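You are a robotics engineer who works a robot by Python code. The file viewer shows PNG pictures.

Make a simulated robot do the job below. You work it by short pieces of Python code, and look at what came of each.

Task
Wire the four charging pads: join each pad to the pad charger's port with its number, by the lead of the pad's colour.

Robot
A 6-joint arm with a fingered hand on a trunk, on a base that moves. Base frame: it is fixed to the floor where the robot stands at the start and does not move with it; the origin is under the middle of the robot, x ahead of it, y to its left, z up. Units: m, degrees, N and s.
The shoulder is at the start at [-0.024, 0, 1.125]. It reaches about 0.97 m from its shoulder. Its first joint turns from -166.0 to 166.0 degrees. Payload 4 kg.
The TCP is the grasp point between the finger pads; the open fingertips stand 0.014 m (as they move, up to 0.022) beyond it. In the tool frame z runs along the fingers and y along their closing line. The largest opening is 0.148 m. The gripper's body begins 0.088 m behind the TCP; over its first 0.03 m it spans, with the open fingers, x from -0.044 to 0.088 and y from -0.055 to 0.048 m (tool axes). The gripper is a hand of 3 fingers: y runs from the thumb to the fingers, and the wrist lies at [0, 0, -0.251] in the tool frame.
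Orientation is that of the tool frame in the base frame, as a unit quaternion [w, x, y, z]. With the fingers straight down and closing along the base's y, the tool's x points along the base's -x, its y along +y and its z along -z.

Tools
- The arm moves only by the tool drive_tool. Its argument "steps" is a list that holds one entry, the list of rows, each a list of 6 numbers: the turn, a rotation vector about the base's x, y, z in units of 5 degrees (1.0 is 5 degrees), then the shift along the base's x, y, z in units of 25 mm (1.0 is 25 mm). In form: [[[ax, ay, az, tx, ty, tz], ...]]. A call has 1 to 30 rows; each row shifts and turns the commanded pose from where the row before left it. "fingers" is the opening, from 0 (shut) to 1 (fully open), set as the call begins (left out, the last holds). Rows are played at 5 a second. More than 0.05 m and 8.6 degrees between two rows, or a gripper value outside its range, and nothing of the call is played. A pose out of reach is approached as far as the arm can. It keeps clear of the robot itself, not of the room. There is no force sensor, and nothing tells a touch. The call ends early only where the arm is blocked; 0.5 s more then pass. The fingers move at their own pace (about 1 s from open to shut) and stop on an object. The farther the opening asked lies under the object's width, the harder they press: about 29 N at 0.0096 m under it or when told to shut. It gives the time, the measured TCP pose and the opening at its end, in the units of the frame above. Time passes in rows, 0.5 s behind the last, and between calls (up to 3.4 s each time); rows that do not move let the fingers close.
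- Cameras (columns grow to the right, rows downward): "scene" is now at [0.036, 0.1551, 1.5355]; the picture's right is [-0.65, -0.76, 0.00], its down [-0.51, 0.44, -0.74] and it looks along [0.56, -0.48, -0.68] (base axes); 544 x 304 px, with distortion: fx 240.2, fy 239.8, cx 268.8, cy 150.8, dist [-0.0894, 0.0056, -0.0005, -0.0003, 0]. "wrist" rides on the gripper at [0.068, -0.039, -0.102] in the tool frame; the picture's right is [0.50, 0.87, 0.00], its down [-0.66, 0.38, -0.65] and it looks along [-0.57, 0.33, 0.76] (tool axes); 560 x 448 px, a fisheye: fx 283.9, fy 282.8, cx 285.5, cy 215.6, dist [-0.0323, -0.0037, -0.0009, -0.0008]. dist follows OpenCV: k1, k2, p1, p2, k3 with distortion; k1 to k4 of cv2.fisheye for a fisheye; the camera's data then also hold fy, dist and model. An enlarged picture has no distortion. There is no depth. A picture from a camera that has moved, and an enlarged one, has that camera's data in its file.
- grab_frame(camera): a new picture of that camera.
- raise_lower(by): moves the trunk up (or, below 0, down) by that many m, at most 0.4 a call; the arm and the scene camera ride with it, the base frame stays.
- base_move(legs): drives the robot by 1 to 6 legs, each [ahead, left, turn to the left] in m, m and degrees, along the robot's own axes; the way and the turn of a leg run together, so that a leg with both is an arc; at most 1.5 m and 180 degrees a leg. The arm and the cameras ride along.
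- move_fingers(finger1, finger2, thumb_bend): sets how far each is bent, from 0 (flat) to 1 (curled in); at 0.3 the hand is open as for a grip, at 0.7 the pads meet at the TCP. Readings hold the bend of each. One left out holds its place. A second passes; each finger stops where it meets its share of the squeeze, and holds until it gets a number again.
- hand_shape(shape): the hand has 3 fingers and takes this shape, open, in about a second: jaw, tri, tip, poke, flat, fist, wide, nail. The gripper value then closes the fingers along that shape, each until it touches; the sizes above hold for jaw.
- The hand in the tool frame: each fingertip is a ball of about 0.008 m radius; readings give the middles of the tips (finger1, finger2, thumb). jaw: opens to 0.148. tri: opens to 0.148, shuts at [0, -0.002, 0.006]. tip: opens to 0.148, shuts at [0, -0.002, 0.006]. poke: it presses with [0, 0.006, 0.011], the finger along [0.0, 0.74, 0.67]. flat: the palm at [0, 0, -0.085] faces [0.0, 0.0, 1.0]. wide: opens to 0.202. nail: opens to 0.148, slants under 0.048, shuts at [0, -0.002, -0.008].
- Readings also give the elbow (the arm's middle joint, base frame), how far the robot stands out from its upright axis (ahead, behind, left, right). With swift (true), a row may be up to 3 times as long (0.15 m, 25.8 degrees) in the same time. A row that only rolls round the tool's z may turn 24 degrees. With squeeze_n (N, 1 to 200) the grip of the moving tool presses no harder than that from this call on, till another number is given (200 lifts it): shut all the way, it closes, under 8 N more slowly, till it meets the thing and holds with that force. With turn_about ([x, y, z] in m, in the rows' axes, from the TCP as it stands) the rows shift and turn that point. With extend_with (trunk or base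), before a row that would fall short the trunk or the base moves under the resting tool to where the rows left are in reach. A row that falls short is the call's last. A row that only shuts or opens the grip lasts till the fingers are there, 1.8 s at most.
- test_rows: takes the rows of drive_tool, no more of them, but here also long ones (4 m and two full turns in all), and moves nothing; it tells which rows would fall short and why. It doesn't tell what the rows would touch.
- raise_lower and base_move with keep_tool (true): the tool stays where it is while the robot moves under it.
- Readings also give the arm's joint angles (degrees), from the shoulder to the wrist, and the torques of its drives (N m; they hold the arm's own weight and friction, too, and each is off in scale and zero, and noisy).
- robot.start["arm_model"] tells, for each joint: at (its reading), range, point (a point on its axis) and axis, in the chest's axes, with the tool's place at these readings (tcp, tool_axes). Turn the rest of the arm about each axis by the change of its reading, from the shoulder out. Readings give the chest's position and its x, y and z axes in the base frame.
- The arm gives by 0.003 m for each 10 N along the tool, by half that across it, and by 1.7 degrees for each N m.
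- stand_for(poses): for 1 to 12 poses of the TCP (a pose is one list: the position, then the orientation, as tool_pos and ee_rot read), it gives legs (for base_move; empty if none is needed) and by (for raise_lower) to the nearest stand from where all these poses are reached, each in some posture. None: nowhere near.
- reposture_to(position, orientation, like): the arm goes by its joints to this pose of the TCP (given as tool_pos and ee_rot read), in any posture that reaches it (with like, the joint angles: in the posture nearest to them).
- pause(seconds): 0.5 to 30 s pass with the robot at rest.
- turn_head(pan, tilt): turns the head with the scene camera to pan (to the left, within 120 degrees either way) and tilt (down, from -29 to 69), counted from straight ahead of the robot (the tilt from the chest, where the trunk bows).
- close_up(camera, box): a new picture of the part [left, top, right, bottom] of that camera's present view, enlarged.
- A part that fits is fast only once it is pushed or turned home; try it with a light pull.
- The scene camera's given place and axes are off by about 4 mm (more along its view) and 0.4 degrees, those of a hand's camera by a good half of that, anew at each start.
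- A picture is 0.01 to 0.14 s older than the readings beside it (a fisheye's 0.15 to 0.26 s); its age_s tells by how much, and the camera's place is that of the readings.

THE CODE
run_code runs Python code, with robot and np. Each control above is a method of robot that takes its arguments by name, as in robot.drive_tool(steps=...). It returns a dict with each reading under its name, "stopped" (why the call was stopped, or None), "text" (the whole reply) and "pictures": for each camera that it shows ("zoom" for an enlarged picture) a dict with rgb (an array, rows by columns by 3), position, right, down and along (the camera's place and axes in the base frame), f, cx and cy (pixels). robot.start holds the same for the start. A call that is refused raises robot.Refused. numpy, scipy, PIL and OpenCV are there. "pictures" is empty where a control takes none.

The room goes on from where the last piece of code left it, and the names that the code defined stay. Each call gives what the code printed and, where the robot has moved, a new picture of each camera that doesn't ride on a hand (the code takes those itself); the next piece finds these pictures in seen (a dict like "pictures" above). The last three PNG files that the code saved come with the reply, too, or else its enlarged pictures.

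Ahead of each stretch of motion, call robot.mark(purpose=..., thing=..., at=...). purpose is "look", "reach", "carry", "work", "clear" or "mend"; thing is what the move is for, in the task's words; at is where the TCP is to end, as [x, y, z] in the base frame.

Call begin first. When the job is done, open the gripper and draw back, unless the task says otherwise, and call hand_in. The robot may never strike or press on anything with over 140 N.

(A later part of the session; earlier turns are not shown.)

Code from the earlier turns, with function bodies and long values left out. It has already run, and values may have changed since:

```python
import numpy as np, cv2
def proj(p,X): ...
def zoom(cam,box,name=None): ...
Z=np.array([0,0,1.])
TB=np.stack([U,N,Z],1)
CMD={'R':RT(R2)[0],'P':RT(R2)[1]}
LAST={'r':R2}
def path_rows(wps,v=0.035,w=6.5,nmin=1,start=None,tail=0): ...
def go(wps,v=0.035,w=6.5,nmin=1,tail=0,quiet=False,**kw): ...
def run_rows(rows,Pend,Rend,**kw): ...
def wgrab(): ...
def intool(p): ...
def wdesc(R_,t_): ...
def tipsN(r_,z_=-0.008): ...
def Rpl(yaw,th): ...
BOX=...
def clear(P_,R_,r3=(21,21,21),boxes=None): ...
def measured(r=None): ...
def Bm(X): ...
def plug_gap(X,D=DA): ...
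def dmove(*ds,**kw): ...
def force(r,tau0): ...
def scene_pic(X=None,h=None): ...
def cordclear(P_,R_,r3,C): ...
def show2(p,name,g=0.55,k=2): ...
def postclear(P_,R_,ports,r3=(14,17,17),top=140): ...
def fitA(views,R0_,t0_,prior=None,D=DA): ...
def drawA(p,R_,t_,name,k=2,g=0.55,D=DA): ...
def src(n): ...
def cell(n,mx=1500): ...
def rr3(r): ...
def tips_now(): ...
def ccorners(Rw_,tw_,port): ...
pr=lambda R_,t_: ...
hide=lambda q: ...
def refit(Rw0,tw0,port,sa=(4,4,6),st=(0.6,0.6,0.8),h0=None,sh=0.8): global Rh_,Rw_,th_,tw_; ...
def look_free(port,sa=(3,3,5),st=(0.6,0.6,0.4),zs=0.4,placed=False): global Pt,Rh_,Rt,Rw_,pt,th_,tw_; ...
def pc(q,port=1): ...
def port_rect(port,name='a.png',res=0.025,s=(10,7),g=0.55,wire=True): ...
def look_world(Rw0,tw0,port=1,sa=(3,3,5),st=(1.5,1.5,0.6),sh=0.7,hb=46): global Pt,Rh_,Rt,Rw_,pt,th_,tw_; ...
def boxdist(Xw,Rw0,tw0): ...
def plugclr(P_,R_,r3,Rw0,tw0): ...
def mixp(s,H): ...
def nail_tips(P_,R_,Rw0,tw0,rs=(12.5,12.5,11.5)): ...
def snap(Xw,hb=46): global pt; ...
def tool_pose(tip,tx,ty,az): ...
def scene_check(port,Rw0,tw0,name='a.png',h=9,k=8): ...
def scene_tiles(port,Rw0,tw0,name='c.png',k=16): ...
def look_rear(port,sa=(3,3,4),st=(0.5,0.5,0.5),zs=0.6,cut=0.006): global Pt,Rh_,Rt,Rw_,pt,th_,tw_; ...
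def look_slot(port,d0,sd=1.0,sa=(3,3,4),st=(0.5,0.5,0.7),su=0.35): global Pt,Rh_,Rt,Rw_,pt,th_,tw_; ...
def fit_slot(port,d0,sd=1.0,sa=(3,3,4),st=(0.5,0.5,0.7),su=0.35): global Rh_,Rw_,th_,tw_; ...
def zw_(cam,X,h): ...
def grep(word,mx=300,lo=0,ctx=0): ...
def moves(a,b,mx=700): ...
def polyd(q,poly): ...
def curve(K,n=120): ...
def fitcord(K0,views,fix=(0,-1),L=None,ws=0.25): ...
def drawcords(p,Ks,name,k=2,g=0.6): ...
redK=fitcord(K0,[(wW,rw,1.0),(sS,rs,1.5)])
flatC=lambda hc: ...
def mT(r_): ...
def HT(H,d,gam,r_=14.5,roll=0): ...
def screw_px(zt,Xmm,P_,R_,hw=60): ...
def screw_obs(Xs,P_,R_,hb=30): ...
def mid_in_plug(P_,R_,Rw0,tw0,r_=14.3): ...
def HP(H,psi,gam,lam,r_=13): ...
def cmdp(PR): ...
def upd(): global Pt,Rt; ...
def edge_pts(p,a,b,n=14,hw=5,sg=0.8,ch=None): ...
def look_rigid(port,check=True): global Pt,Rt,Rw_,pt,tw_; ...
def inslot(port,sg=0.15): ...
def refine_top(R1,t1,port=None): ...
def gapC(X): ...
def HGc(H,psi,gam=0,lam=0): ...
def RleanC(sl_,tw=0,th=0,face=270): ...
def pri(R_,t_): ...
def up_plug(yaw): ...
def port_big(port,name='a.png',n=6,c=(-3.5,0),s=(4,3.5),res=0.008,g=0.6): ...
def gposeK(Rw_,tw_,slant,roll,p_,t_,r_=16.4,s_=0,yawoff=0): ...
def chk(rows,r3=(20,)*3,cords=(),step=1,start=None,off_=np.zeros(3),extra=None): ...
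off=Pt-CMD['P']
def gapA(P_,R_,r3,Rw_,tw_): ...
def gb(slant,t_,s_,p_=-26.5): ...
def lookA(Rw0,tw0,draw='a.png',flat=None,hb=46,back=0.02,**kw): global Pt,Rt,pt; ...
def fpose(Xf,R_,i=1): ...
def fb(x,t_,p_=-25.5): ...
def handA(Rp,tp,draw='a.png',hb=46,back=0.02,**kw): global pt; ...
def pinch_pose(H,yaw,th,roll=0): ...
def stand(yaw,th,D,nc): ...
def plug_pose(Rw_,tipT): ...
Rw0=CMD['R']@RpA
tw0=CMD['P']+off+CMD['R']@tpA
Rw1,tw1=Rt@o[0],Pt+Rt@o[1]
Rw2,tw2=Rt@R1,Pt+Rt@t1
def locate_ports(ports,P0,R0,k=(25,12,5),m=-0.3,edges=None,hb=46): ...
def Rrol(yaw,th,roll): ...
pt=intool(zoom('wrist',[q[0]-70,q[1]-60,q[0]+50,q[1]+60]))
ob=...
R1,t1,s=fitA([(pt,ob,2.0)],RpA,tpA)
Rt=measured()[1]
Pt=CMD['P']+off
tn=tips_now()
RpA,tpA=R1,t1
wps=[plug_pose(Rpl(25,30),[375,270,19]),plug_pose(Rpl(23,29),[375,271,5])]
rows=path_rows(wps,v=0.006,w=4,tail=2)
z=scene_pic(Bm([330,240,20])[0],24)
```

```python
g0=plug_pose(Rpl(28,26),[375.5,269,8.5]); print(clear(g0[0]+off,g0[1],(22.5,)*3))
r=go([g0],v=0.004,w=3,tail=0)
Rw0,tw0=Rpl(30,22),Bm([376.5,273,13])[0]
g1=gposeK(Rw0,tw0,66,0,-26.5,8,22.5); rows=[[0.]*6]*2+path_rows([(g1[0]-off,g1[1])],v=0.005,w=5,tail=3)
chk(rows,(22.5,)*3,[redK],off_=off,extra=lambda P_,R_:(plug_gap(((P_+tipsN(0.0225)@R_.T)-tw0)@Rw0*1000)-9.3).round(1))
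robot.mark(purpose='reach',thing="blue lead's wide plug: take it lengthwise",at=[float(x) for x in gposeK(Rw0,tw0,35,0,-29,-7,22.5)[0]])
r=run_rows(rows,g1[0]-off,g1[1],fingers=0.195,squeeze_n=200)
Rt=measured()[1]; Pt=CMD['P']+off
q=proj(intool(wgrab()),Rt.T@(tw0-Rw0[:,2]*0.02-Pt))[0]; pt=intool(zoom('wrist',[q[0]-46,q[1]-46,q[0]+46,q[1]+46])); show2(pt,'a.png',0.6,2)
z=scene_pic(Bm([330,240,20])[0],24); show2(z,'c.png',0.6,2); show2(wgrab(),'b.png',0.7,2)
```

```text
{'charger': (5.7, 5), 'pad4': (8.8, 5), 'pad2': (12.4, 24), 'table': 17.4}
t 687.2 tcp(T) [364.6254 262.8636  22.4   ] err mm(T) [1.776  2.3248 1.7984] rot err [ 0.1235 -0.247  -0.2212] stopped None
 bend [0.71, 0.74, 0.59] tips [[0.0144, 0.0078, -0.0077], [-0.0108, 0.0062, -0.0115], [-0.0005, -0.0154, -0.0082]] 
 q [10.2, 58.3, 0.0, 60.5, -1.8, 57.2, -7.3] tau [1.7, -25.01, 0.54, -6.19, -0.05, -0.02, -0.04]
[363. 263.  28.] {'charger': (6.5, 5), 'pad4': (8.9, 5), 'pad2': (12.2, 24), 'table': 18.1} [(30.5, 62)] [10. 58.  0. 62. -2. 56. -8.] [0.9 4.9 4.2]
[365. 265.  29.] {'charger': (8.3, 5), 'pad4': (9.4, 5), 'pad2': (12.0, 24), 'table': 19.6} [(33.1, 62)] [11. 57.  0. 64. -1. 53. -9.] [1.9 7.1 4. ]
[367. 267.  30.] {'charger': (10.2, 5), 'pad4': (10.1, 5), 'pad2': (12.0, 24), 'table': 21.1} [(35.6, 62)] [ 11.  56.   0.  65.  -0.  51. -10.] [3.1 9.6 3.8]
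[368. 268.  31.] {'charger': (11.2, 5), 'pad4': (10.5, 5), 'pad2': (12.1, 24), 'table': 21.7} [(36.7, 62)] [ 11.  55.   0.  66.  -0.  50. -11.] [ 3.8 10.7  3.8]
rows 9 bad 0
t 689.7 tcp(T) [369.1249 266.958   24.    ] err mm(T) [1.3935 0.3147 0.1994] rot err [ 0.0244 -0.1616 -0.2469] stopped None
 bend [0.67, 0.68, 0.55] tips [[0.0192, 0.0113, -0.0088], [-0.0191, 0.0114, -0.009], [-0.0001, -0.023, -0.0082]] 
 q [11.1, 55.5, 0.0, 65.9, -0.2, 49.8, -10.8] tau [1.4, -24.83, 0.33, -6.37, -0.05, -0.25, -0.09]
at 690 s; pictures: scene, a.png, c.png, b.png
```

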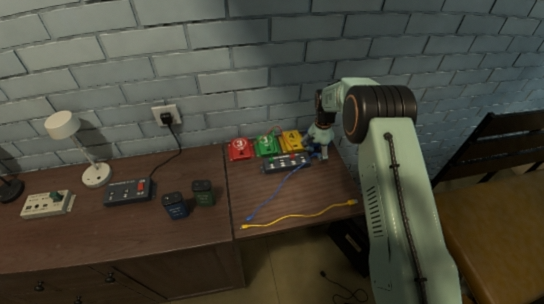

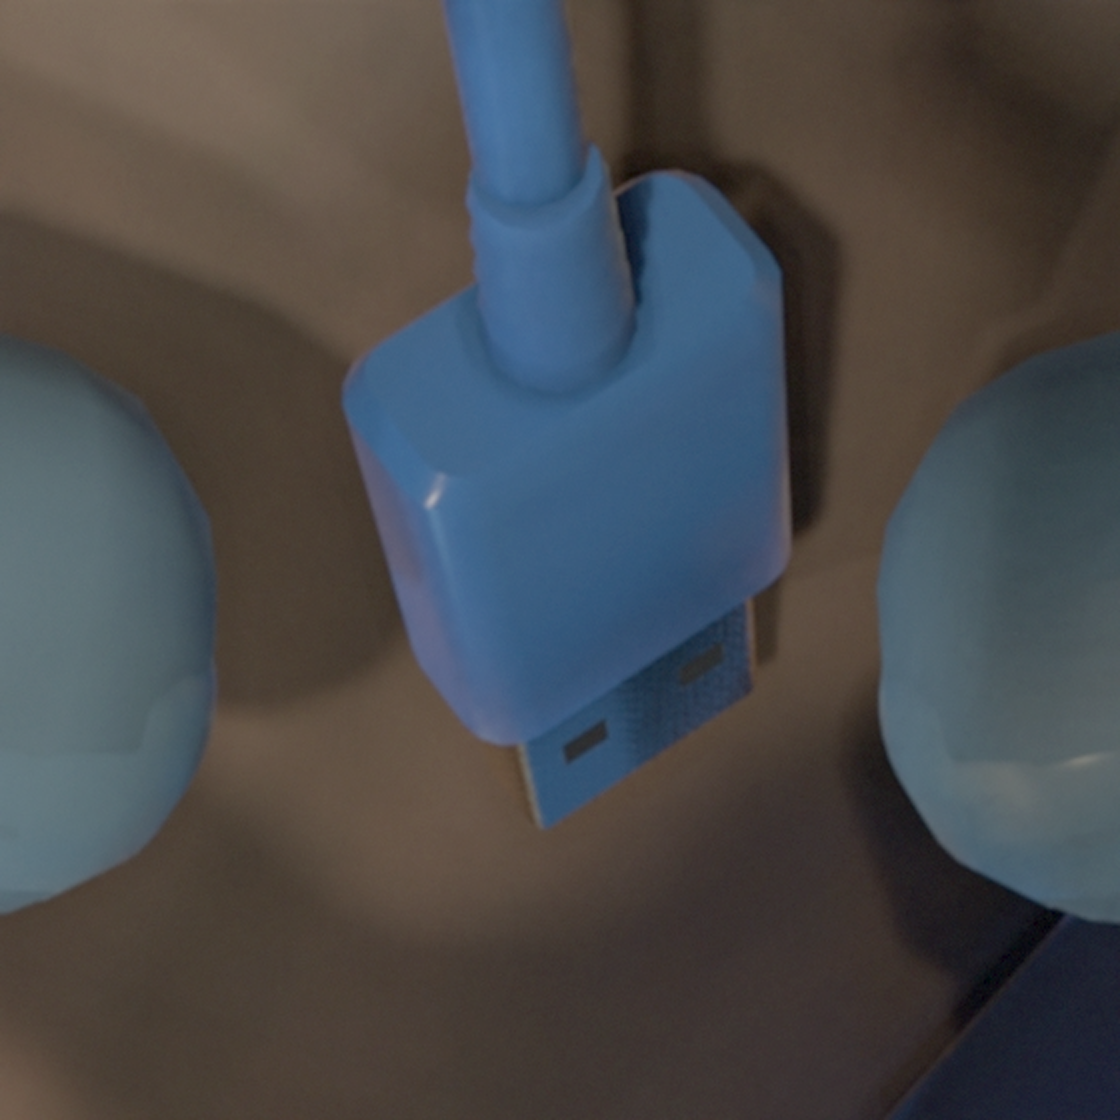

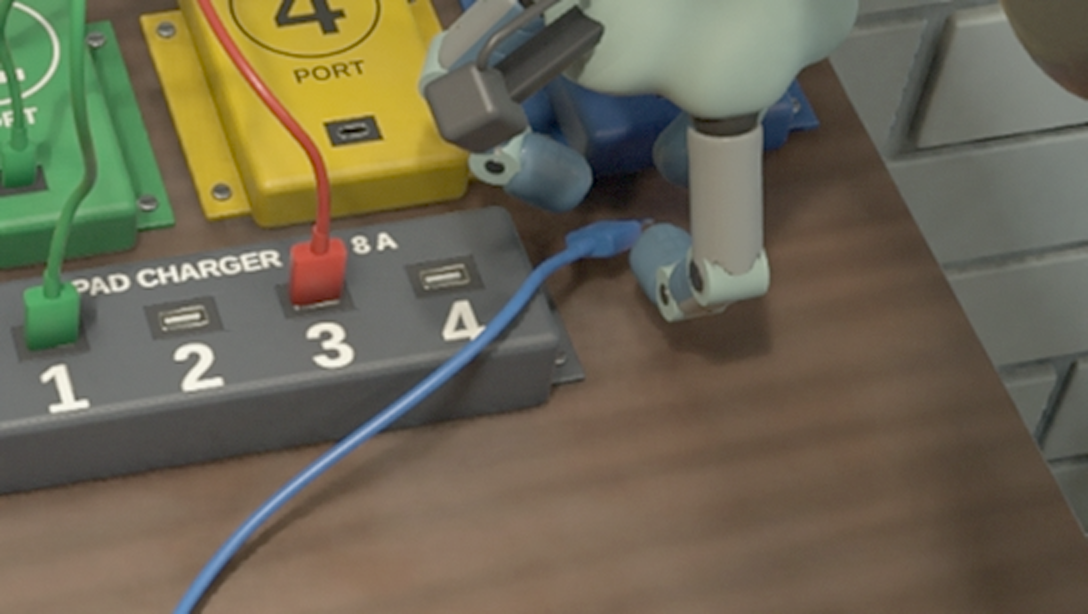

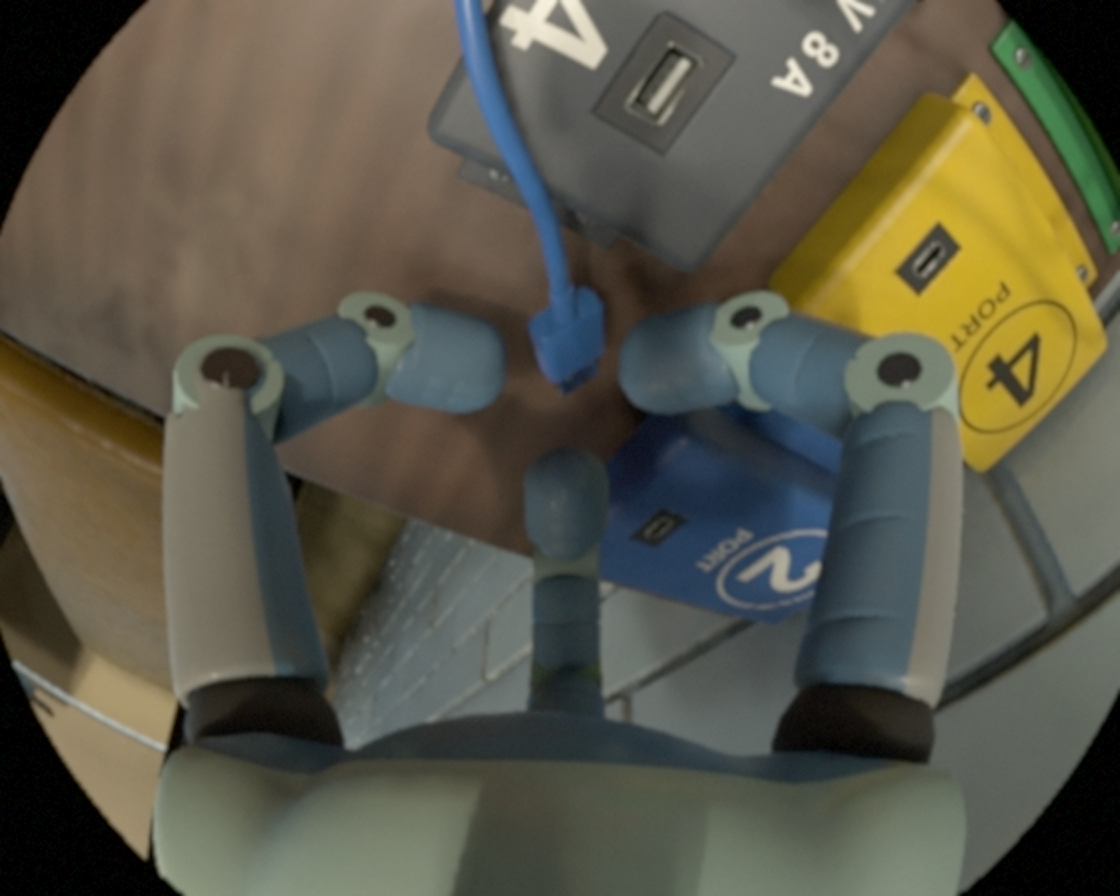

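```python
ob={'body':[(343,400),(348,378),(368,350),(420,320),(620,190),(655,172),(695,175),(735,215),(780,268),(785,420),(791,540),(785,575),(760,595),(515,742),(485,740),(450,705),(418,660),(380,530)],'rear':[(470,472),(560,425),(660,365),(735,315)],'shell':[(519,750),(535,818),(545,828),(640,765),(752,692),(752,620)],'rel':[(470,200),(480,310),(605,165),(633,290)]}
R0=Rt.T@Rrol(30,25,-30); t0=Rt.T@(Bm([377,268,10])[0]-Pt)
R1,t1,s=fitA([(pt,ob,2.0)],R0,t0); print(wdesc(Rt@R1,Pt+Rt@t1),s.sd.round(2),round(s.cost,1))
tn=tips_now(); print(((tn-t1)@R1*1000).round(1).tolist()); drawA(pt,R1,t1,'a.png'); z=scene_pic(Bm([355,255,15])[0],12); drawA(z,Rt@R1,Pt+Rt@t1,'c.png'); print(((measured()[0]-Pt)@TB*1000).round(1))
```

```text
tip [374.3  274.57   6.37] axis [ 0.726  0.502 -0.469] (yaw 34.7) top [0.024 0.664 0.748] [0.39 0.23 0.54 0.56 0.5  0.41] 12.5
[[8.5, 21.0, -26.6], [-18.9, 23.4, -0.3], [-23.3, -1.2, -30.2]]
[ 1.3 -1.   1.3]
at 690 s; pictures: scene, a.png, c.png
```

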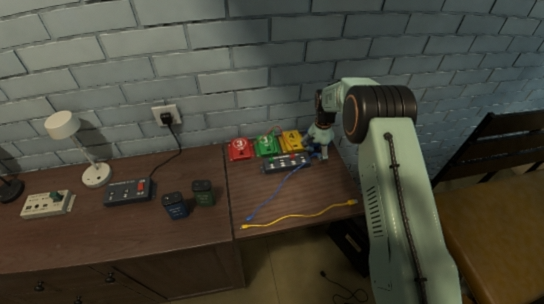

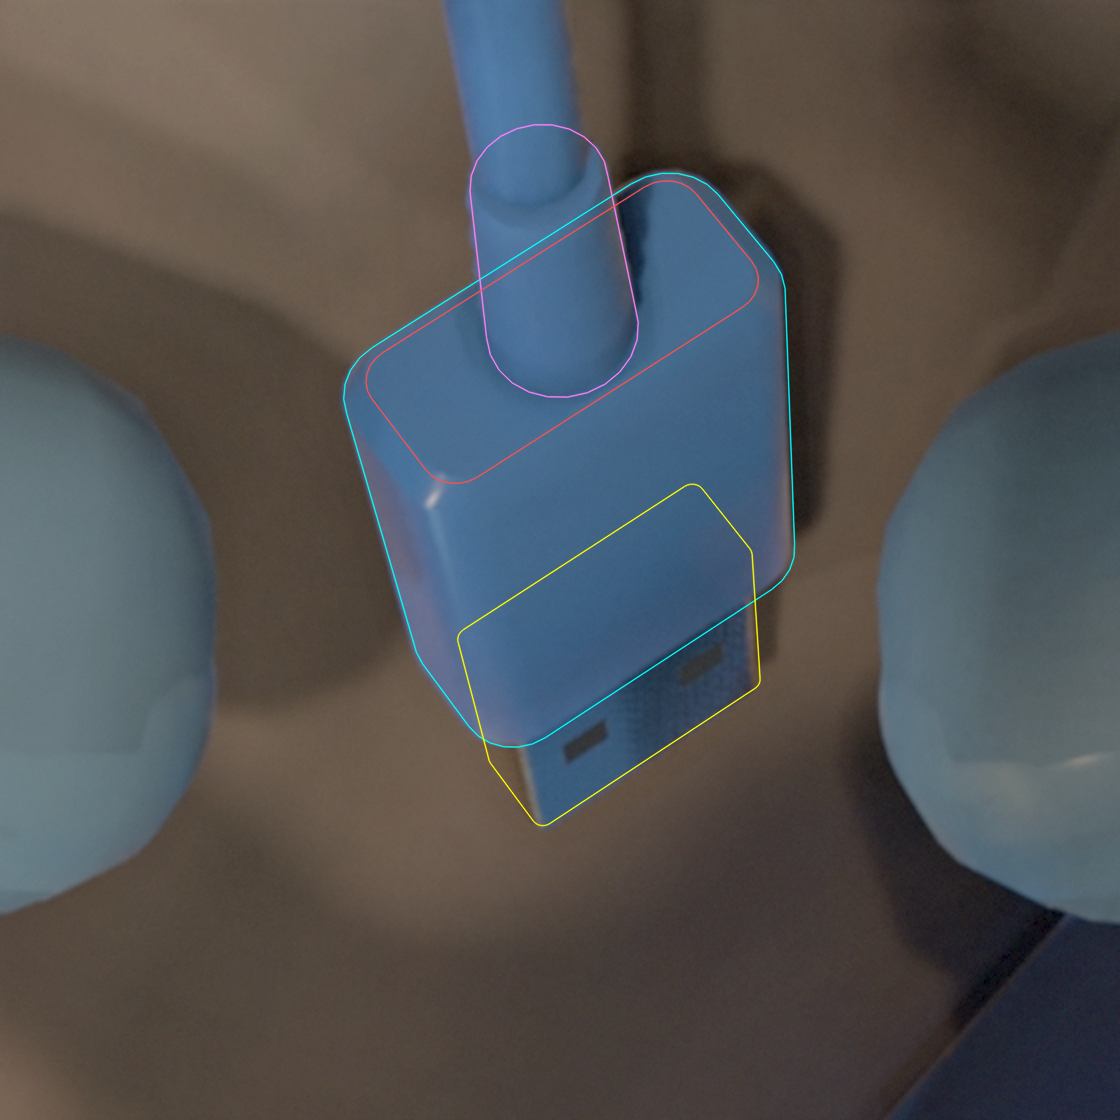

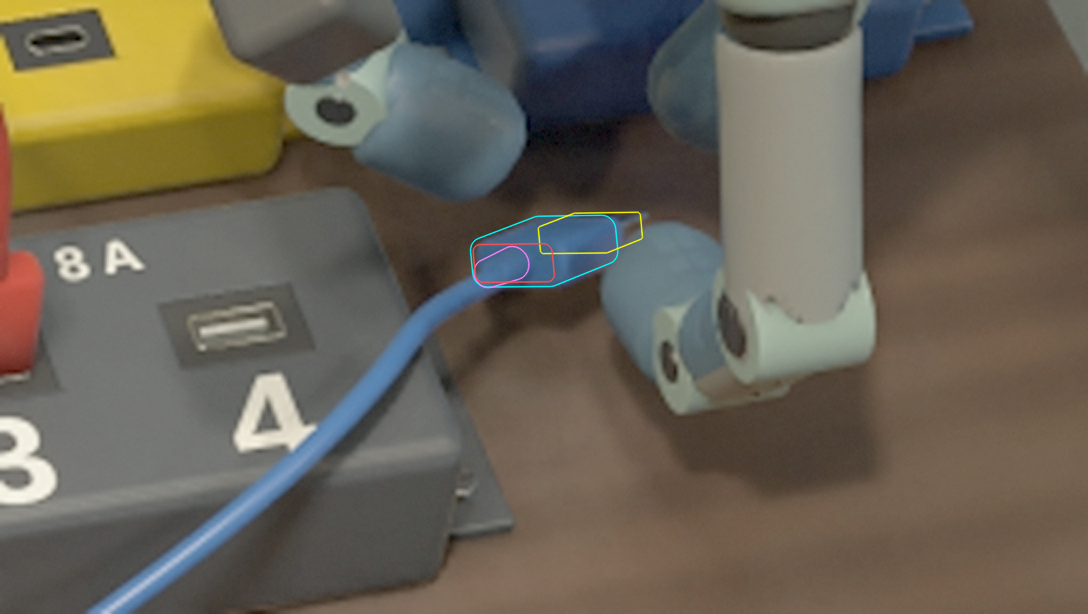

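```python
Rw1,tw1=Rt@R1,Pt+Rt@t1
def gK2(Rw_,tw_,slant,p2,t2,r_,s_=0,yo=0,roll=0):
    """pose by finger 2's ball in the plug's frame"""
    _,R_=gposeK(Rw_,tw_,slant,roll,-27,-7,r_,0,yo); return tw_+Rw_@np.array([s_,t2,p2])/1000-R_@tipsN(r_/1000)[1],R_
qn=np.array(LAST['r']['joint angles'])
for th in (31,34):
  Rf_,tf_=Rpl(34.7,th),Bm([373.5,274,1.9])[0]
  for sl_ in (24,30,36):
    for p2 in (-17,-20):
      P_,R_=gK2(Rf_,tf_,sl_,p2,12.2,15.0); X=(P_+tipsN(0.015)@R_.T-tf_)@Rf_*1000
      print(th,sl_,p2,X[0].round(1),plug_gap(X).round(1),clear(P_,R_,(19.5,)*3),clear(P_,R_,(15,)*3))
```

```text
31 24 -17 [ 13.   -8.4 -26.2] [7.8 8.3 7.8] {'charger': (-5.5, 14), 'pad4': (11.1, 12), 'flangeR': (-0.2, 0), 'table': -2.8} {'charger': (-6.4, 12), 'pad4': (13.4, 5), 'flangeR': (-1.3, 0), 'table': -1.5}
31 24 -20 [ 13.   -8.4 -29.2] [7.8 8.3 7.8] {'charger': (-5.7, 12), 'pad4': (12.7, 5), 'flangeR': (-0.7, 0), 'table': -1.2} {'charger': (-7.9, 12), 'pad4': (14.8, 5), 'flangeR': (-1.2, 0), 'table': 0.1}
31 30 -17 [ 13.   -7.3 -28.2] [7.1 8.3 7.1] {'charger': (-3.7, 12), 'pad4': (11.9, 5), 'flangeR': (0.3, 0), 'table': 0.5} {'charger': (-5.6, 12), 'pad4': (13.9, 5), 'flangeR': (-0.4, 0), 'table': 1.6}
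31 30 -20 [ 13.   -7.3 -31.2] [7.1 8.3 7.1] {'charger': (-4.9, 12), 'pad4': (13.3, 5), 'flangeR': (0.4, 0), 'table': 2.1} {'charger': (-6.5, 12), 'flangeR': (0.3, 0), 'table': 3.2}
31 36 -17 [ 13.   -6.  -30.2] [6.4 8.3 6.4] {'charger': (-2.9, 5), 'pad4': (12.3, 5), 'flangeR': (1.5, 0), 'table': 2.8} {'charger': (-4.9, 5), 'pad4': (14.3, 5), 'flangeR': (1.2, 0), 'table': 3.7}
31 36 -20 [ 13.   -6.  -33.2] [6.4 8.3 6.4] {'charger': (-4.9, 2), 'pad4': (13.7, 5), 'flangeR': (2.0, 0), 'table': 4.4} {'charger': (-6.4, 5), 'flangeR': (2.1, 0), 'table': 5.3}
34 24 -17 [ 13.   -8.4 -26.2] [7.8 8.3 7.8] {'charger': (-3.5, 12), 'pad4': (11.0, 5), 'flangeR': (0.6, 0), 'table': -0.6} {'charger': (-5.6, 12), 'pad4': (13.1, 5), 'flangeR': (-0.1, 0), 'table': 0.6}
34 24 -20 [ 13.   -8.4 -29.2] [7.8 8.3 7.8] {'charger': (-4.9, 12), 'pad4': (12.4, 5), 'flangeR': (0.6, 0), 'table': 1.1} {'charger': (-6.9, 12), 'pad4': (14.5, 5), 'flangeR': (0.3, 0), 'table': 2.3}
34 30 -17 [ 13.   -7.3 -28.2] [7.1 8.3 7.1] {'charger': (-2.1, 5), 'pad4': (11.5, 5), 'flangeR': (1.5, 0), 'table': 2.1} {'charger': (-4.2, 5), 'pad4': (13.6, 5), 'flangeR': (1.0, 0), 'table': 3.1}
34 30 -20 [ 13.   -7.3 -31.2] [7.1 8.3 7.1] {'charger': (-3.6, 2), 'pad4': (12.9, 5), 'flangeR': (1.9, 0), 'table': 3.7} {'charger': (-5.6, 5), 'pad4': (15.0, 5), 'flangeR': (1.9, 0), 'table': 4.7}
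34 36 -17 [ 13.   -6.  -30.2] [6.4 8.3 6.4] {'charger': (-2.4, 5), 'pad4': (11.8, 5), 'flangeR': (3.0, 0), 'table': 4.5} {'charger': (-4.4, 5), 'pad4': (13.8, 5), 'flangeR': (2.7, 0), 'table': 5.2}
34 36 -20 [ 13.   -6.  -33.2] [6.4 8.3 6.4] {'charger': (-4.2, 2), 'pad4': (13.2, 5), 'flangeR': (3.7, 0), 'table': 6.1} {'charger': (-5.8, 5), 'flangeR': (3.8, 0), 'table': 6.9}
at 690 s; pictures: none, as the robot has not moved
```

```python
Rf_,tf_=Rpl(34.7,33),Bm([373.5,274,1.9])[0]
for sl_ in (27,33):
  for yo in (0,-5,-10):
    for s_ in (0,2.5):
      p2=-15.5
      P_,R_=gK2(Rf_,tf_,sl_,p2,12.6,16.0,s_,yo); X=(P_+tipsN(0.016)@R_.T-tf_)@Rf_*1000
      print(sl_,yo,s_,X[0].round(1),X[2].round(1),clear(P_,R_,(19.5,)*3),clear(P_,R_,(16,)*3))
print(BOX)
```

```text
27 0 0 [ 13.9  -8.8 -26.4] [-13.9  -8.8 -26.4] {'charger': (-3.1, 12), 'pad4': (11.0, 5), 'flangeR': (0.3, 0), 'table': -0.6} {'charger': (-4.8, 12), 'pad4': (12.7, 5), 'flangeR': (-0.5, 0), 'table': 0.3}
27 0 2.5 [ 16.4  -8.8 -26.4] [-11.4  -8.8 -26.4] {'charger': (-1.1, 12), 'pad4': (9.0, 5), 'flangeR': (2.2, 0), 'table': -0.6} {'charger': (-2.7, 12), 'pad4': (10.6, 5), 'flangeR': (1.2, 0), 'table': 0.3}
27 -5 0 [ 14.8  -8.8 -25.1] [-12.9  -8.8 -27.6] {'charger': (1.5, 5), 'pad4': (5.1, 12), 'flangeR': (1.3, 0), 'table': -2.1} {'charger': (-0.3, 5), 'pad4': (7.2, 12), 'flangeR': (0.2, 0), 'table': -1.1}
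27 -5 2.5 [ 17.3  -8.8 -25.1] [-10.4  -8.8 -27.6] {'charger': (3.1, 2), 'pad4': (3.2, 12), 'flangeR': (2.9, 43), 'table': -2.1} {'charger': (1.8, 5), 'pad4': (5.3, 12), 'flangeR': (2.0, 0), 'table': -1.1}
27 -10 0 [ 15.5  -8.8 -23.8] [-11.8  -8.8 -28.6] {'charger': (1.8, 62), 'pad4': (-1.2, 12), 'flangeR': (2.4, 0), 'table': -3.9} {'charger': (1.8, 62), 'pad4': (1.1, 12), 'flangeR': (1.0, 0), 'table': -2.8}
27 -10 2.5 [ 18.   -8.8 -23.8] [ -9.3  -8.8 -28.6] {'charger': (1.8, 62), 'pad4': (-3.0, 12), 'flangeR': (1.7, 43), 'table': -3.9} {'charger': (1.8, 62), 'pad4': (-0.7, 12), 'flangeR': (2.2, 43), 'table': -2.8}
33 0 0 [ 13.9  -7.5 -28.6] [-13.9  -7.5 -28.6] {'charger': (-2.1, 5), 'pad4': (11.5, 5), 'flangeR': (1.3, 0), 'table': 1.8} {'charger': (-3.7, 5), 'pad4': (13.1, 5), 'flangeR': (0.8, 0), 'table': 2.5}
33 0 2.5 [ 16.4  -7.5 -28.6] [-11.4  -7.5 -28.6] {'charger': (-0.2, 2), 'pad4': (9.5, 5), 'pad2': (14.4, 24), 'flangeR': (2.8, 0), 'table': 1.8} {'charger': (-1.6, 5), 'pad4': (11.0, 5), 'pad2': (14.8, 24), 'flangeR': (2.1, 0), 'table': 2.5}
33 -5 0 [ 14.9  -7.5 -27.3] [-12.7  -7.5 -29.7] {'charger': (1.1, 2), 'pad4': (7.4, 12), 'flangeR': (2.0, 0), 'table': 1.0} {'charger': (-0.5, 5), 'pad4': (9.3, 12), 'flangeR': (1.2, 0), 'table': 1.9}
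33 -5 2.5 [ 17.4  -7.5 -27.3] [-10.2  -7.5 -29.7] {'charger': (2.4, 2), 'pad4': (5.8, 12), 'pad2': (14.7, 24), 'flangeR': (3.7, 0), 'table': 1.0} {'charger': (1.5, 5), 'pad4': (7.7, 12), 'flangeR': (2.8, 0), 'table': 1.9}
33 -10 0 [ 15.9  -7.5 -26. ] [-11.4  -7.5 -30.8] {'charger': (3.6, 2), 'pad4': (1.2, 12), 'flangeR': (2.9, 0), 'table': -0.2} {'charger': (2.5, 5), 'pad4': (3.3, 12), 'flangeR': (1.8, 0), 'table': 0.8}
33 -10 2.5 [ 18.4  -7.5 -26. ] [ -8.9  -7.5 -30.8] {'charger': (4.9, 2), 'pad4': (-0.2, 12), 'flangeR': (4.4, 43), 'table': -0.2} {'charger': (4.4, 2), 'pad4': (1.8, 12), 'flangeR': (3.5, 0), 'table': 0.8}
{'charger': ([153.5, 217, 0], [326.5, 269, 34.0], 3), 'pad3': ([45, 301, 0], [113, 400, 22.6], 3), 'pad1': ([151.7, 301, 0], [219.5, 400, 22.6], 3), 'pad4': ([261, 301, 0], [329, 400, 22.6], 3), 'pad2': ([369, 301, 0], [437, 400, 22.6], 3), 'wall': ([-1000, 410, -100], [2000, 600, 2000], 0), 'flangeL': ([137, 222, 0], [153.5, 264, 3.5], 0), 'flangeR': ([326.5, 222, 0], [343, 264, 3.5], 0), 'flange3L': ([29, 308, 0], [45, 394, 4.8], 0), 'flange3R': ([113, 308, 0], [129, 394, 4.8], 0)}
at 690 s; pictures: none, as the robot has not moved
```

```python
gF=gK2(Rf_,tf_,34,-15.5,12.8,16.0,2.0,-6)
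print(clear(*gF,(22.5,)*3),clear(*gF,(19.5,)*3),clear(*gF,(16,)*3))
g1=gposeK(Rf_,tf_,50,0,-28.5,2,22.5,1.0,-5); g2=(gF[0]+Z*0.002,gF[1])
wps=[(g1[0]-off,g1[1]),(g2[0]-off,g2[1])]; rows=path_rows(wps,v=0.004,w=4.5,tail=3)
chk(rows,(22.5,)*3,[redK],off_=off,extra=lambda P_,R_:(plug_gap(((P_+tipsN(0.0225)@R_.T)-tw1)@Rw1*1000)-9.0).round(1))
```

```text
{'charger': (3.1, 1), 'pad4': (3.9, 12), 'pad2': (14.6, 24), 'flangeR': (4.9, 0), 'table': 0.7} {'charger': (2.6, 2), 'pad4': (5.5, 12), 'pad2': (14.8, 24), 'flangeR': (3.9, 0), 'table': 1.4} {'charger': (1.8, 5), 'pad4': (7.4, 12), 'flangeR': (2.9, 0), 'table': 2.3}
[367. 268.  29.] {'charger': (10.3, 5), 'pad4': (9.0, 5), 'pad2': (11.3, 24), 'table': 20.0} [(34.1, 62)] [ 11.  55.   0.  66.  -1.  49. -10.] [ 6.7 13.   5.1]
[366. 268.  26.] {'charger': (9.1, 5), 'pad4': (5.8, 5), 'pad2': (9.7, 24), 'table': 16.2} [(28.6, 62)] [10. 55.  0. 67. -4. 48. -8.] [ 4.8 10.3  3.3]
[364. 268.  23.] {'charger': (8.5, 5), 'pad4': (3.2, 5), 'pad2': (8.1, 24), 'flangeR': (14.0, 0), 'table': 12.0} [(22.8, 62)] [ 9. 55.  0. 68. -7. 47. -5.] [3.8 7.3 2. ]
[363. 267.  20.] {'charger': (7.7, 5), 'pad4': (2.3, 5), 'pad2': (8.4, 24), 'flangeR': (11.4, 0), 'table': 8.9} [(17.7, 62)] [  8.  55.   0.  70. -11.  45.  -1.] [3.9 5.6 1.5]
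[360. 266.  19.] {'charger': (6.5, 2), 'pad4': (2.6, 5), 'pad2': (10.6, 24), 'flangeR': (9.5, 0), 'table': 6.9} [(14.5, 60)] [  6.  54.   0.  73. -18.  41.   6.] [4.8 4.9 1.6]
[358. 266.  18.] {'charger': (5.0, 2), 'pad4': (3.3, 5), 'pad2': (13.0, 24), 'flangeR': (7.9, 0), 'table': 5.1} [(10.4, 60)] [  5.  53.   0.  76. -26.  38.  14.] [6.1 4.1 2.3]
[356. 265.  17.] {'charger': (3.7, 1), 'pad4': (4.0, 5), 'flangeR': (6.5, 0), 'table': 3.4} [(8.7, 60)] [  3.  52.   0.  79. -33.  36.  22.] [7.4 2.7 3.3]
[355. 265.  17.] {'charger': (3.1, 1), 'pad4': (4.3, 5), 'flangeR': (5.9, 0), 'table': 2.7} [(7.3, 58)] [  3.  52.   0.  80. -37.  36.  26.] [8.1 2.2 3.8]
rows 11 bad 0
at 690 s; pictures: none, as the robot has not moved
```

```python
r=run_rows(rows,*wps[-1]); TAU0=r['joint torques']
o=lookA(Rw1,tw1,sa=(4,4,8),st=(1.5,1.5,1.5),n=8000); z=scene_pic(Bm([345,255,15])[0],16); show2(z,'c.png',0.6,2); show2(wgrab(),'b.png',0.7,2)
print(((measured()[0]-Pt)@TB*1000).round(1),((tips_now()-o[1])@o[0]*1000).round(1).tolist())
```

```text
t 692.0 tcp(T) [358.4539 265.2641   9.9   ] err mm(T) [ 0.7797  0.7825 -0.6129] rot err [-0.027  -0.017  -0.4399] stopped None
 bend [0.67, 0.68, 0.55] tips [[0.0192, 0.0113, -0.0088], [-0.0191, 0.0114, -0.009], [-0.0001, -0.023, -0.0082]] 
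 q [2.8, 52.7, 0.0, 79.2, -37.1, 36.2, 26.6] tau [1.5, -23.55, 0.58, -5.58, -0.22, -0.04, -0.14]
tip [10.95  9.35  5.59] slant -20.68 lean 34.89 roll -86.37 score 46/61
tip [10.86  9.74  5.34] slant -21.76 lean 34.87 roll -85.73 score 45/61
tip [10.94  9.31  5.59] slant -20.62 lean 34.89 roll -86.39 score 45/61
 tips in plug [[24.8, 3.7, -26.4], [-5.6, 14.8, -5.9], [-8.1, -17.9, -27.6]] sd [0.49 0.31 0.64] [0.3 0.4 0.3]
tip [372.28 270.98  10.03] axis [ 0.773  0.443 -0.455] (yaw 29.8) top [0.04  0.682 0.73 ]
[ 0.7 -0.5  0.4] [[24.4, 3.9, -24.6], [-6.3, 15.2, -5.0], [-8.2, -17.2, -26.4]]
at 692 s; pictures: scene, a.png, c.png, b.png
```

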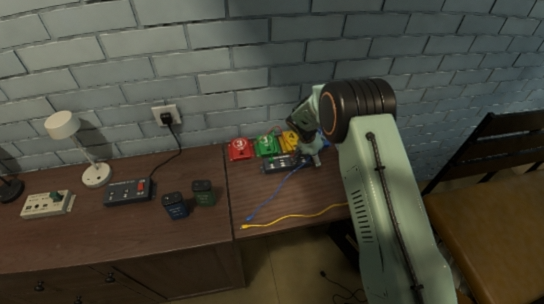

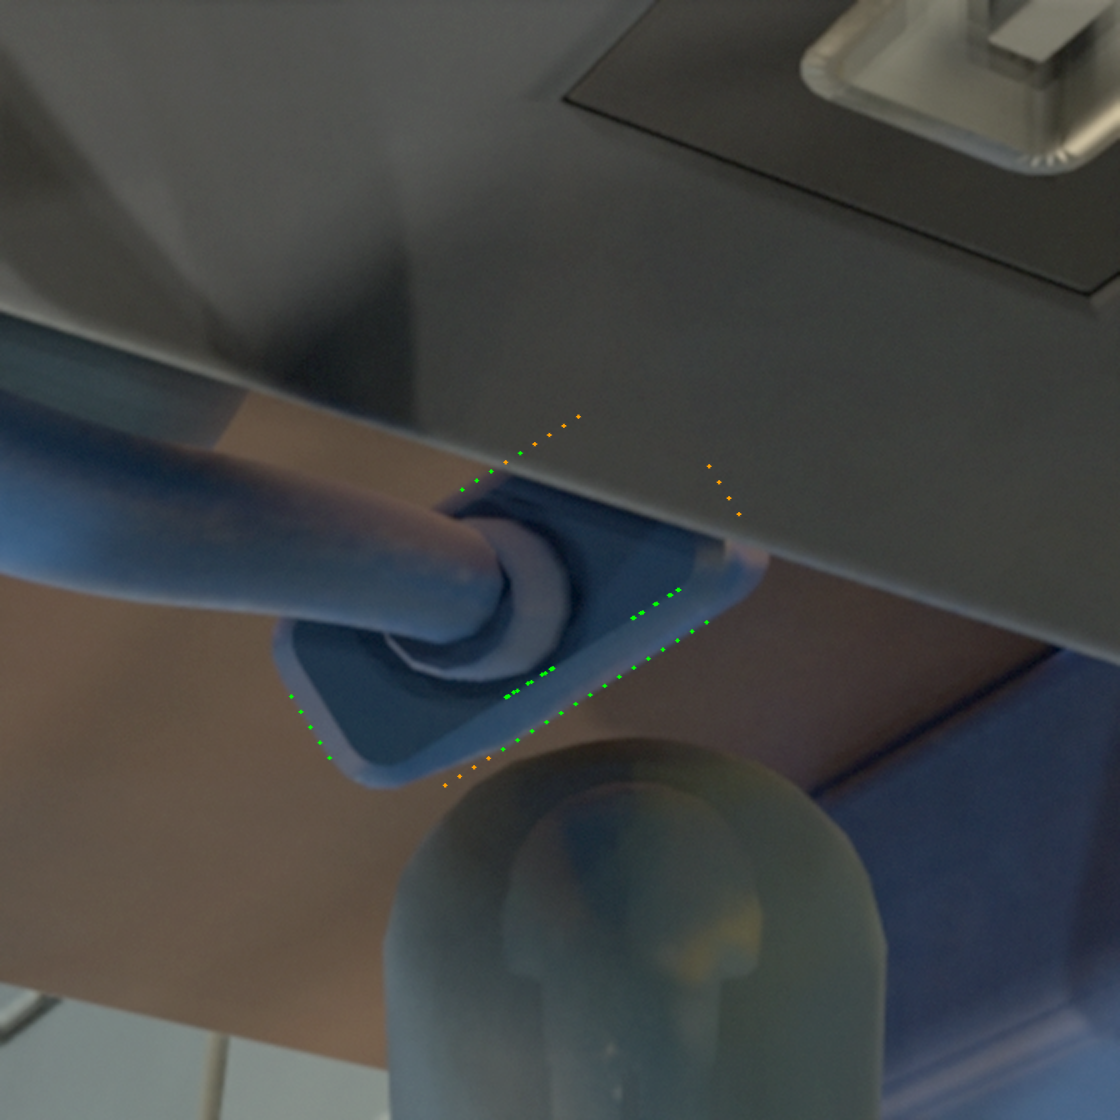

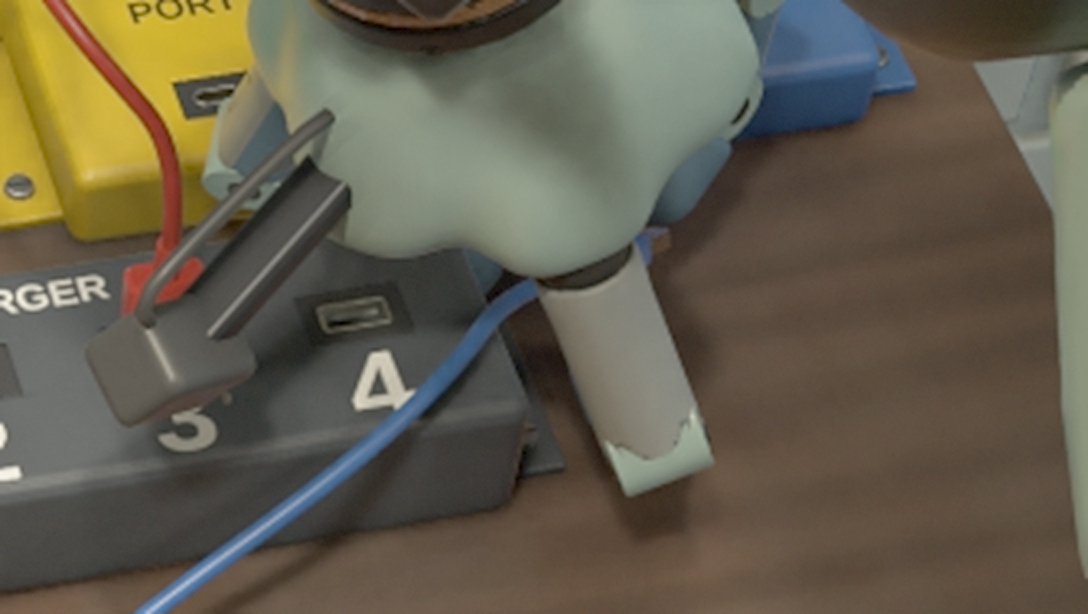

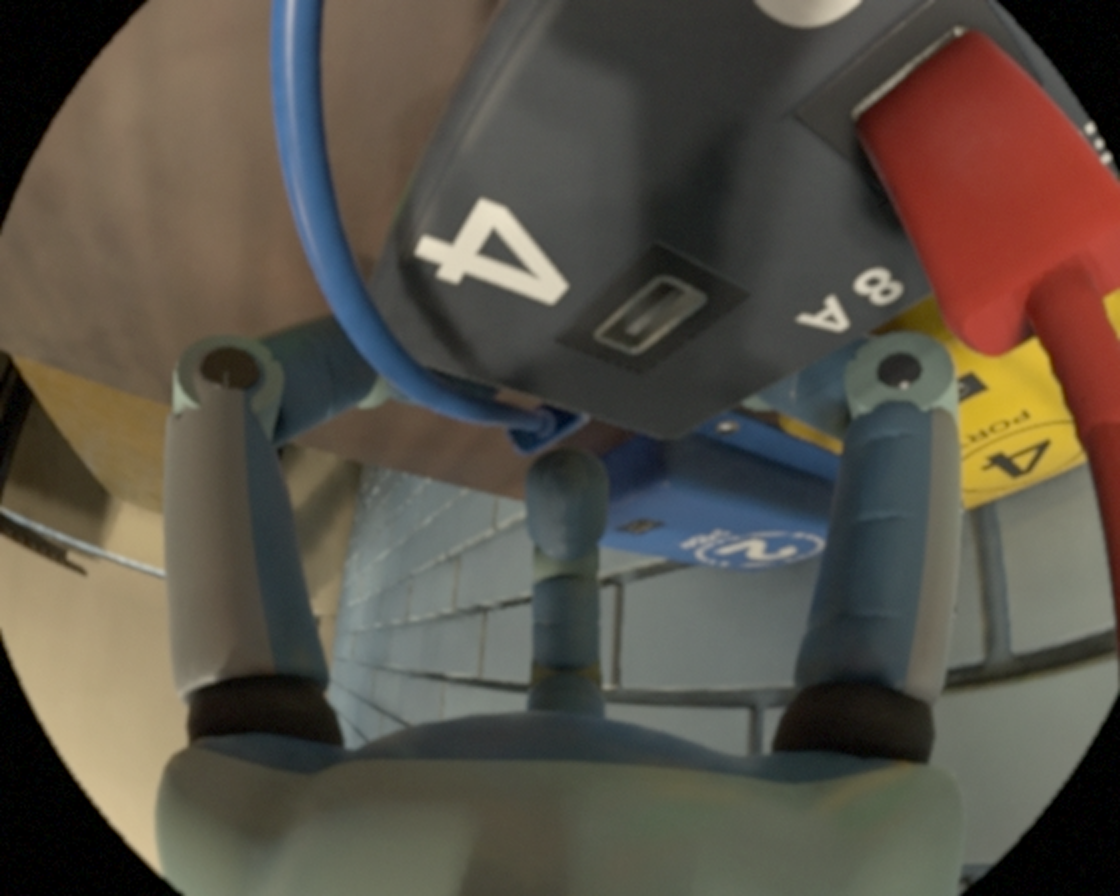

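```python
ob={'body':[(275,635),(275,660),(300,710),(327,757),(365,786),(420,778),(510,742),(600,690),(740,600),(768,565),(438,510),(490,477)],'rear':[(293,630),(300,662),(345,742),(372,765),(410,752),(550,668),(680,588),(697,552)]}
z=scene_pic(Bm([368,268,12])[0],10); show2(z,'c.png',0.6,2)
R1,t1,s=fitA([(pt,ob,2.0)],Rt.T@Rw1,Rt.T@(tw1-Pt),prior=lambda R_,t_:[((Pt+Rt@t_-tw1)@Rw1[:,2])*1000/1.0]); print(wdesc(Rt@R1,Pt+Rt@t1),s.sd.round(2),round(s.cost,1))
X=(tips_now()-t1)@R1*1000; print(X.round(1).tolist(),plug_gap(X).round(1)); drawA(pt,R1,t1,'a.png'); drawA(z,Rt@R1,Pt+Rt@t1,'c.png')
```

```text
tip [375.65 274.41   7.08] axis [ 0.728  0.498 -0.471] (yaw 34.3) top [0.036 0.659 0.752] [0.57 0.37 0.65 0.51 0.7  0.85] 3.8
[[25.1, 3.8, -28.3], [-6.6, 15.3, -10.6], [-7.7, -16.6, -32.8]] [17.5 11.5 12.8]
at 692 s; pictures: scene, a.png, c.png
```

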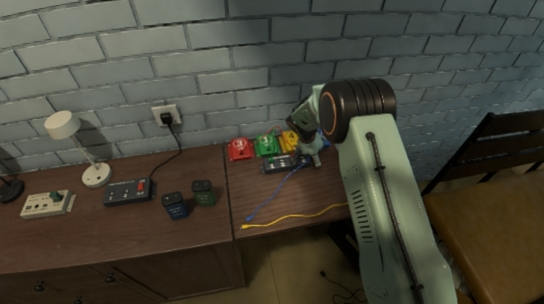

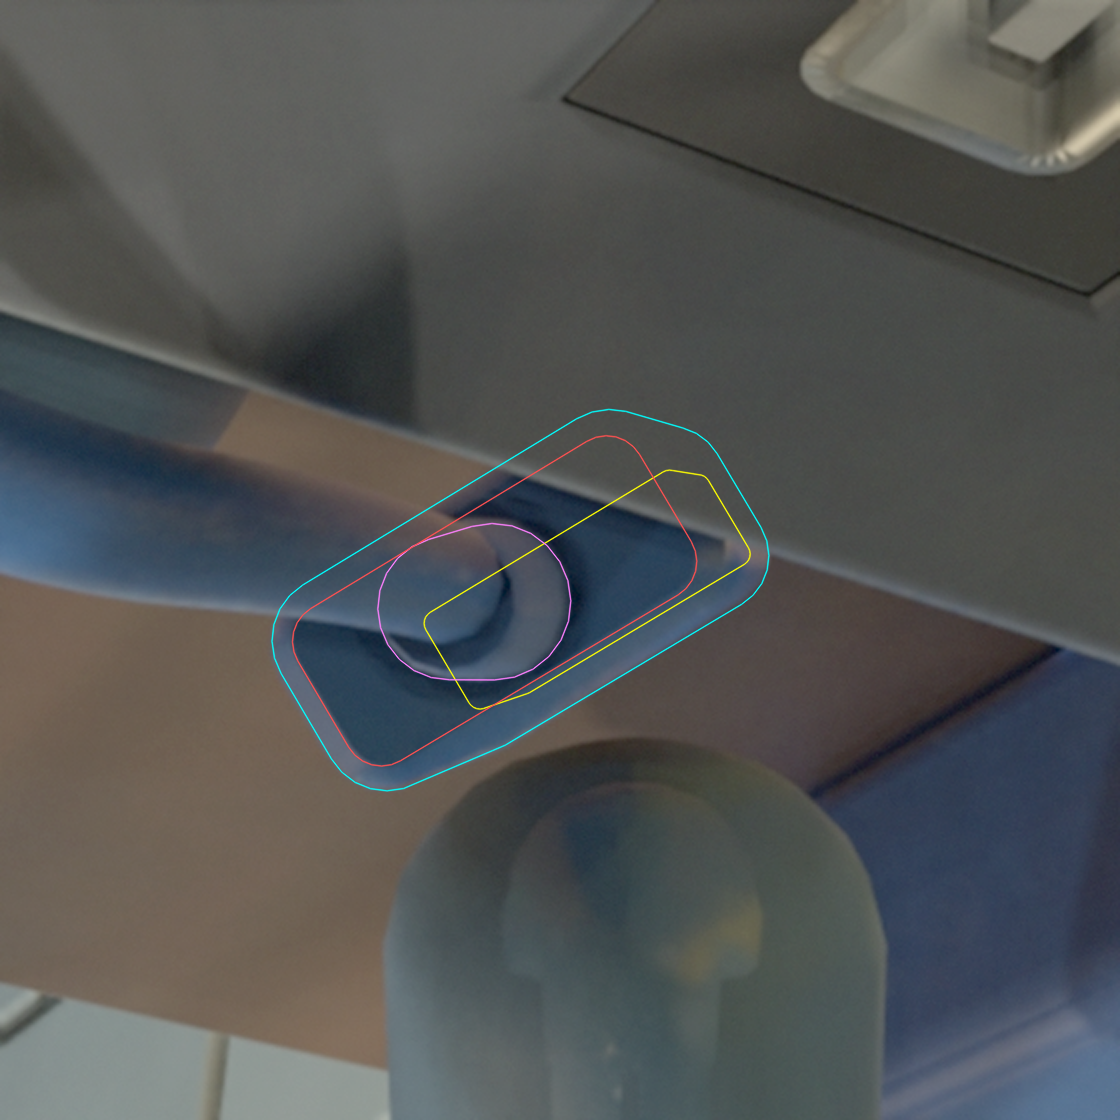

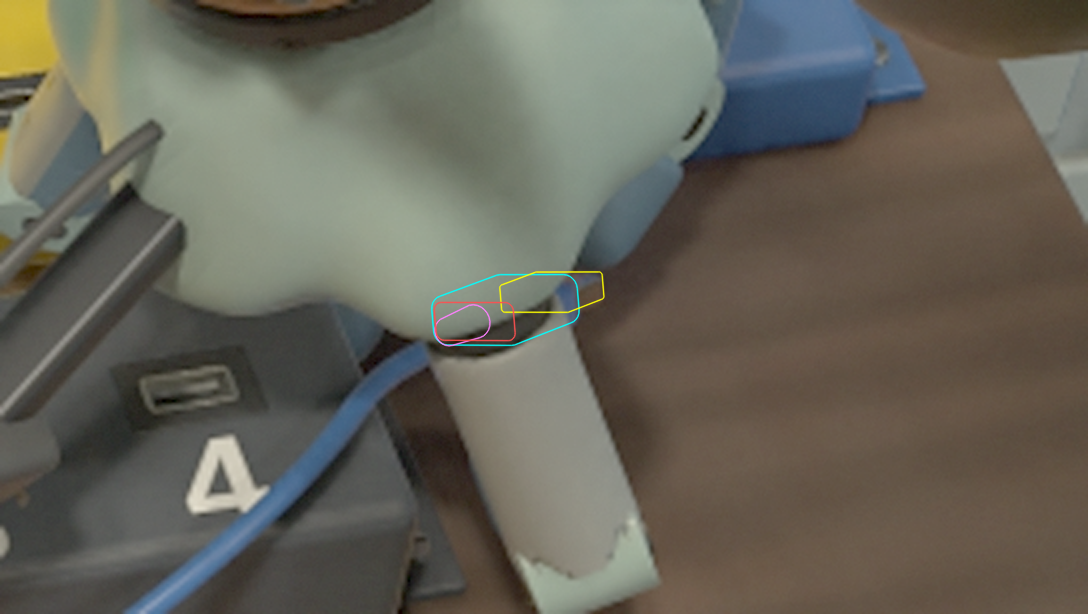

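```python
Rw2,tw2=Rt@R1,Pt+Rt@t1; dm=(measured()[0]-Pt)*0.7
Rf_,tf_=Rpl(34.4,32),Bm([375.0,274,2.2])[0]
def rel(P_,R_,r_): return ((P_+tipsN(r_/1000)@R_.T-tf_)@Rf_*1000).round(1).tolist()
print(rel(Pt,Rt,22.5))
for sl_,yo,s_,p2 in ((34,-6,-1,-14),(34,-9,-1.5,-14),(34,-9,-2.5,-14),(37,-9,-2,-13.5),(31,-9,-2,-14.5),(34,-12,-3,-14)):
    P_,R_=gK2(Rf_,tf_,sl_,p2,12.6,16.0,s_,yo); print(sl_,yo,s_,rel(P_,R_,16),clear(P_+dm,R_,(20,)*3),clear(P_+dm,R_,(16,)*3),cordclear(P_+dm,R_,(16,)*3,curve(redK)),postclear(P_+dm,R_,[3],(16,)*3,80))
```

```text
[[23.8, -8.5, -30.7], [2.3, 19.2, -13.5], [-15.0, -8.5, -34.9]]
34 -6 -1 [[14.2, -7.3, -25.9], [-1.0, 12.6, -14.0], [-13.4, -7.3, -28.8]] {'charger': (1.8, 5), 'pad4': (5.9, 12), 'flangeR': (1.8, 0), 'table': 0.4} {'charger': (-0.1, 5), 'pad4': (8.2, 12), 'flangeR': (1.3, 0), 'table': 1.4} (9.2, 60) {3: (11, 7)}
34 -9 -1.5 [[14.3, -7.3, -25.1], [-1.5, 12.6, -14.0], [-13.1, -7.3, -29.4]] {'charger': (3.4, 5), 'pad4': (2.5, 12), 'flangeR': (2.1, 0), 'table': -0.1} {'charger': (1.5, 5), 'pad4': (4.9, 12), 'flangeR': (1.5, 0), 'table': 1.0} (3.4, 60) {3: (7, 2)}
34 -9 -2.5 [[13.3, -7.3, -25.1], [-2.5, 12.6, -14.0], [-14.1, -7.3, -29.4]] {'charger': (2.5, 5), 'pad4': (3.1, 12), 'flangeR': (1.4, 0), 'table': -0.1} {'charger': (0.8, 5), 'pad4': (5.5, 12), 'flangeR': (1.2, 0), 'table': 1.0} (4.2, 60) {3: (7, 3)}
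37 -9 -2 [[13.9, -6.6, -25.6], [-2.0, 12.6, -13.5], [-13.4, -6.6, -29.9]] {'charger': (3.2, 5), 'pad4': (4.0, 12), 'flangeR': (2.3, 0), 'table': 0.9} {'charger': (1.4, 5), 'pad4': (6.2, 12), 'flangeR': (2.0, 0), 'table': 1.9} (4.5, 60) {3: (10, 1)}
31 -9 -2 [[13.6, -8.0, -24.5], [-2.0, 12.6, -14.5], [-13.8, -8.0, -28.9]] {'charger': (2.7, 5), 'pad4': (1.9, 12), 'flangeR': (1.3, 0), 'table': -1.8} {'charger': (0.9, 5), 'pad4': (4.4, 12), 'flangeR': (0.9, 0), 'table': -0.6} (3.1, 58) {3: (5, 2)}
34 -12 -3 [[13.3, -7.3, -24.2], [-3.0, 12.6, -14.0], [-13.8, -7.3, -30.0]] {'charger': (4.1, 5), 'pad4': (-0.3, 12), 'flangeR': (1.7, 0), 'table': -1.2} {'charger': (2.4, 5), 'pad4': (2.2, 12), 'flangeR': (1.5, 0), 'table': -0.0} (-1.6, 60) {3: (3, -3)}
at 692 s; pictures: none, as the robot has not moved
```

```python
gF=gK2(Rf_,tf_,35,-14,12.8,16.0,-2.0,-8); print(clear(gF[0]+dm+Z*0.0012,gF[1],(22.5,)*3),clear(gF[0]+dm,gF[1],(19,)*3))
r=go([(gF[0]-off+Z*0.0012,gF[1])],v=0.003,w=2,tail=0)
r=dmove([0,0,-0.6],[0,0,-0.6],fingers=0.145,tail=3); print(rr3(r),(force(r,TAU0)@TB).round(1))
Rt=measured()[1]; Pt=CMD['P']+off
q=proj(intool(wgrab()),np.array([0,0,-0.008]))[0]; pt=intool(zoom('wrist',[q[0]-46,q[1]-46,q[0]+46,q[1]+46])); show2(pt,'a.png',0.6,2); z=scene_pic(Bm([368,268,12])[0],10); show2(z,'c.png',0.6,2)
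```

```text
{'charger': (3.7, 5), 'pad4': (4.0, 12), 'flangeR': (3.2, 0), 'table': 1.2} {'charger': (1.8, 5), 'pad4': (5.2, 12), 'flangeR': (1.6, 0), 'table': 0.9}
t 693.0 tcp(T) [361.9794 263.3094   8.3   ] err mm(T) [-0.1257  1.4076 -0.8033] rot err [ 0.256   0.1043 -0.0414] stopped None
 bend [0.67, 0.68, 0.55] tips [[0.0192, 0.0113, -0.0088], [-0.0191, 0.0114, -0.009], [-0.0001, -0.023, -0.0082]] 
 q [2.9, 53.2, 0.0, 78.4, -36.8, 37.7, 27.5] tau [1.68, -24.35, 0.29, -5.52, -0.3, -0.11, -0.12]
t 694.9 tcp(T) [363.127  263.6603   7.4   ] err mm(T) [ 1.0219  1.7585 -0.5033] rot err [ 0.256   0.1043 -0.0414] stopped None
 bend [0.7, 0.7, 0.57] tips [[0.0163, 0.009, -0.0082], [-0.016, 0.0085, -0.0077], [-0.0001, -0.0185, -0.0083]] 
 q [2.9, 53.2, 0.0, 78.4, -36.8, 37.6, 27.5] tau [1.3, -24.11, 0.64, -5.3, -0.22, -0.13, -0.11]
[18.6 18.1 18.5] [-0.   0.3  0.2]
at 695 s; pictures: scene, a.png, c.png
```

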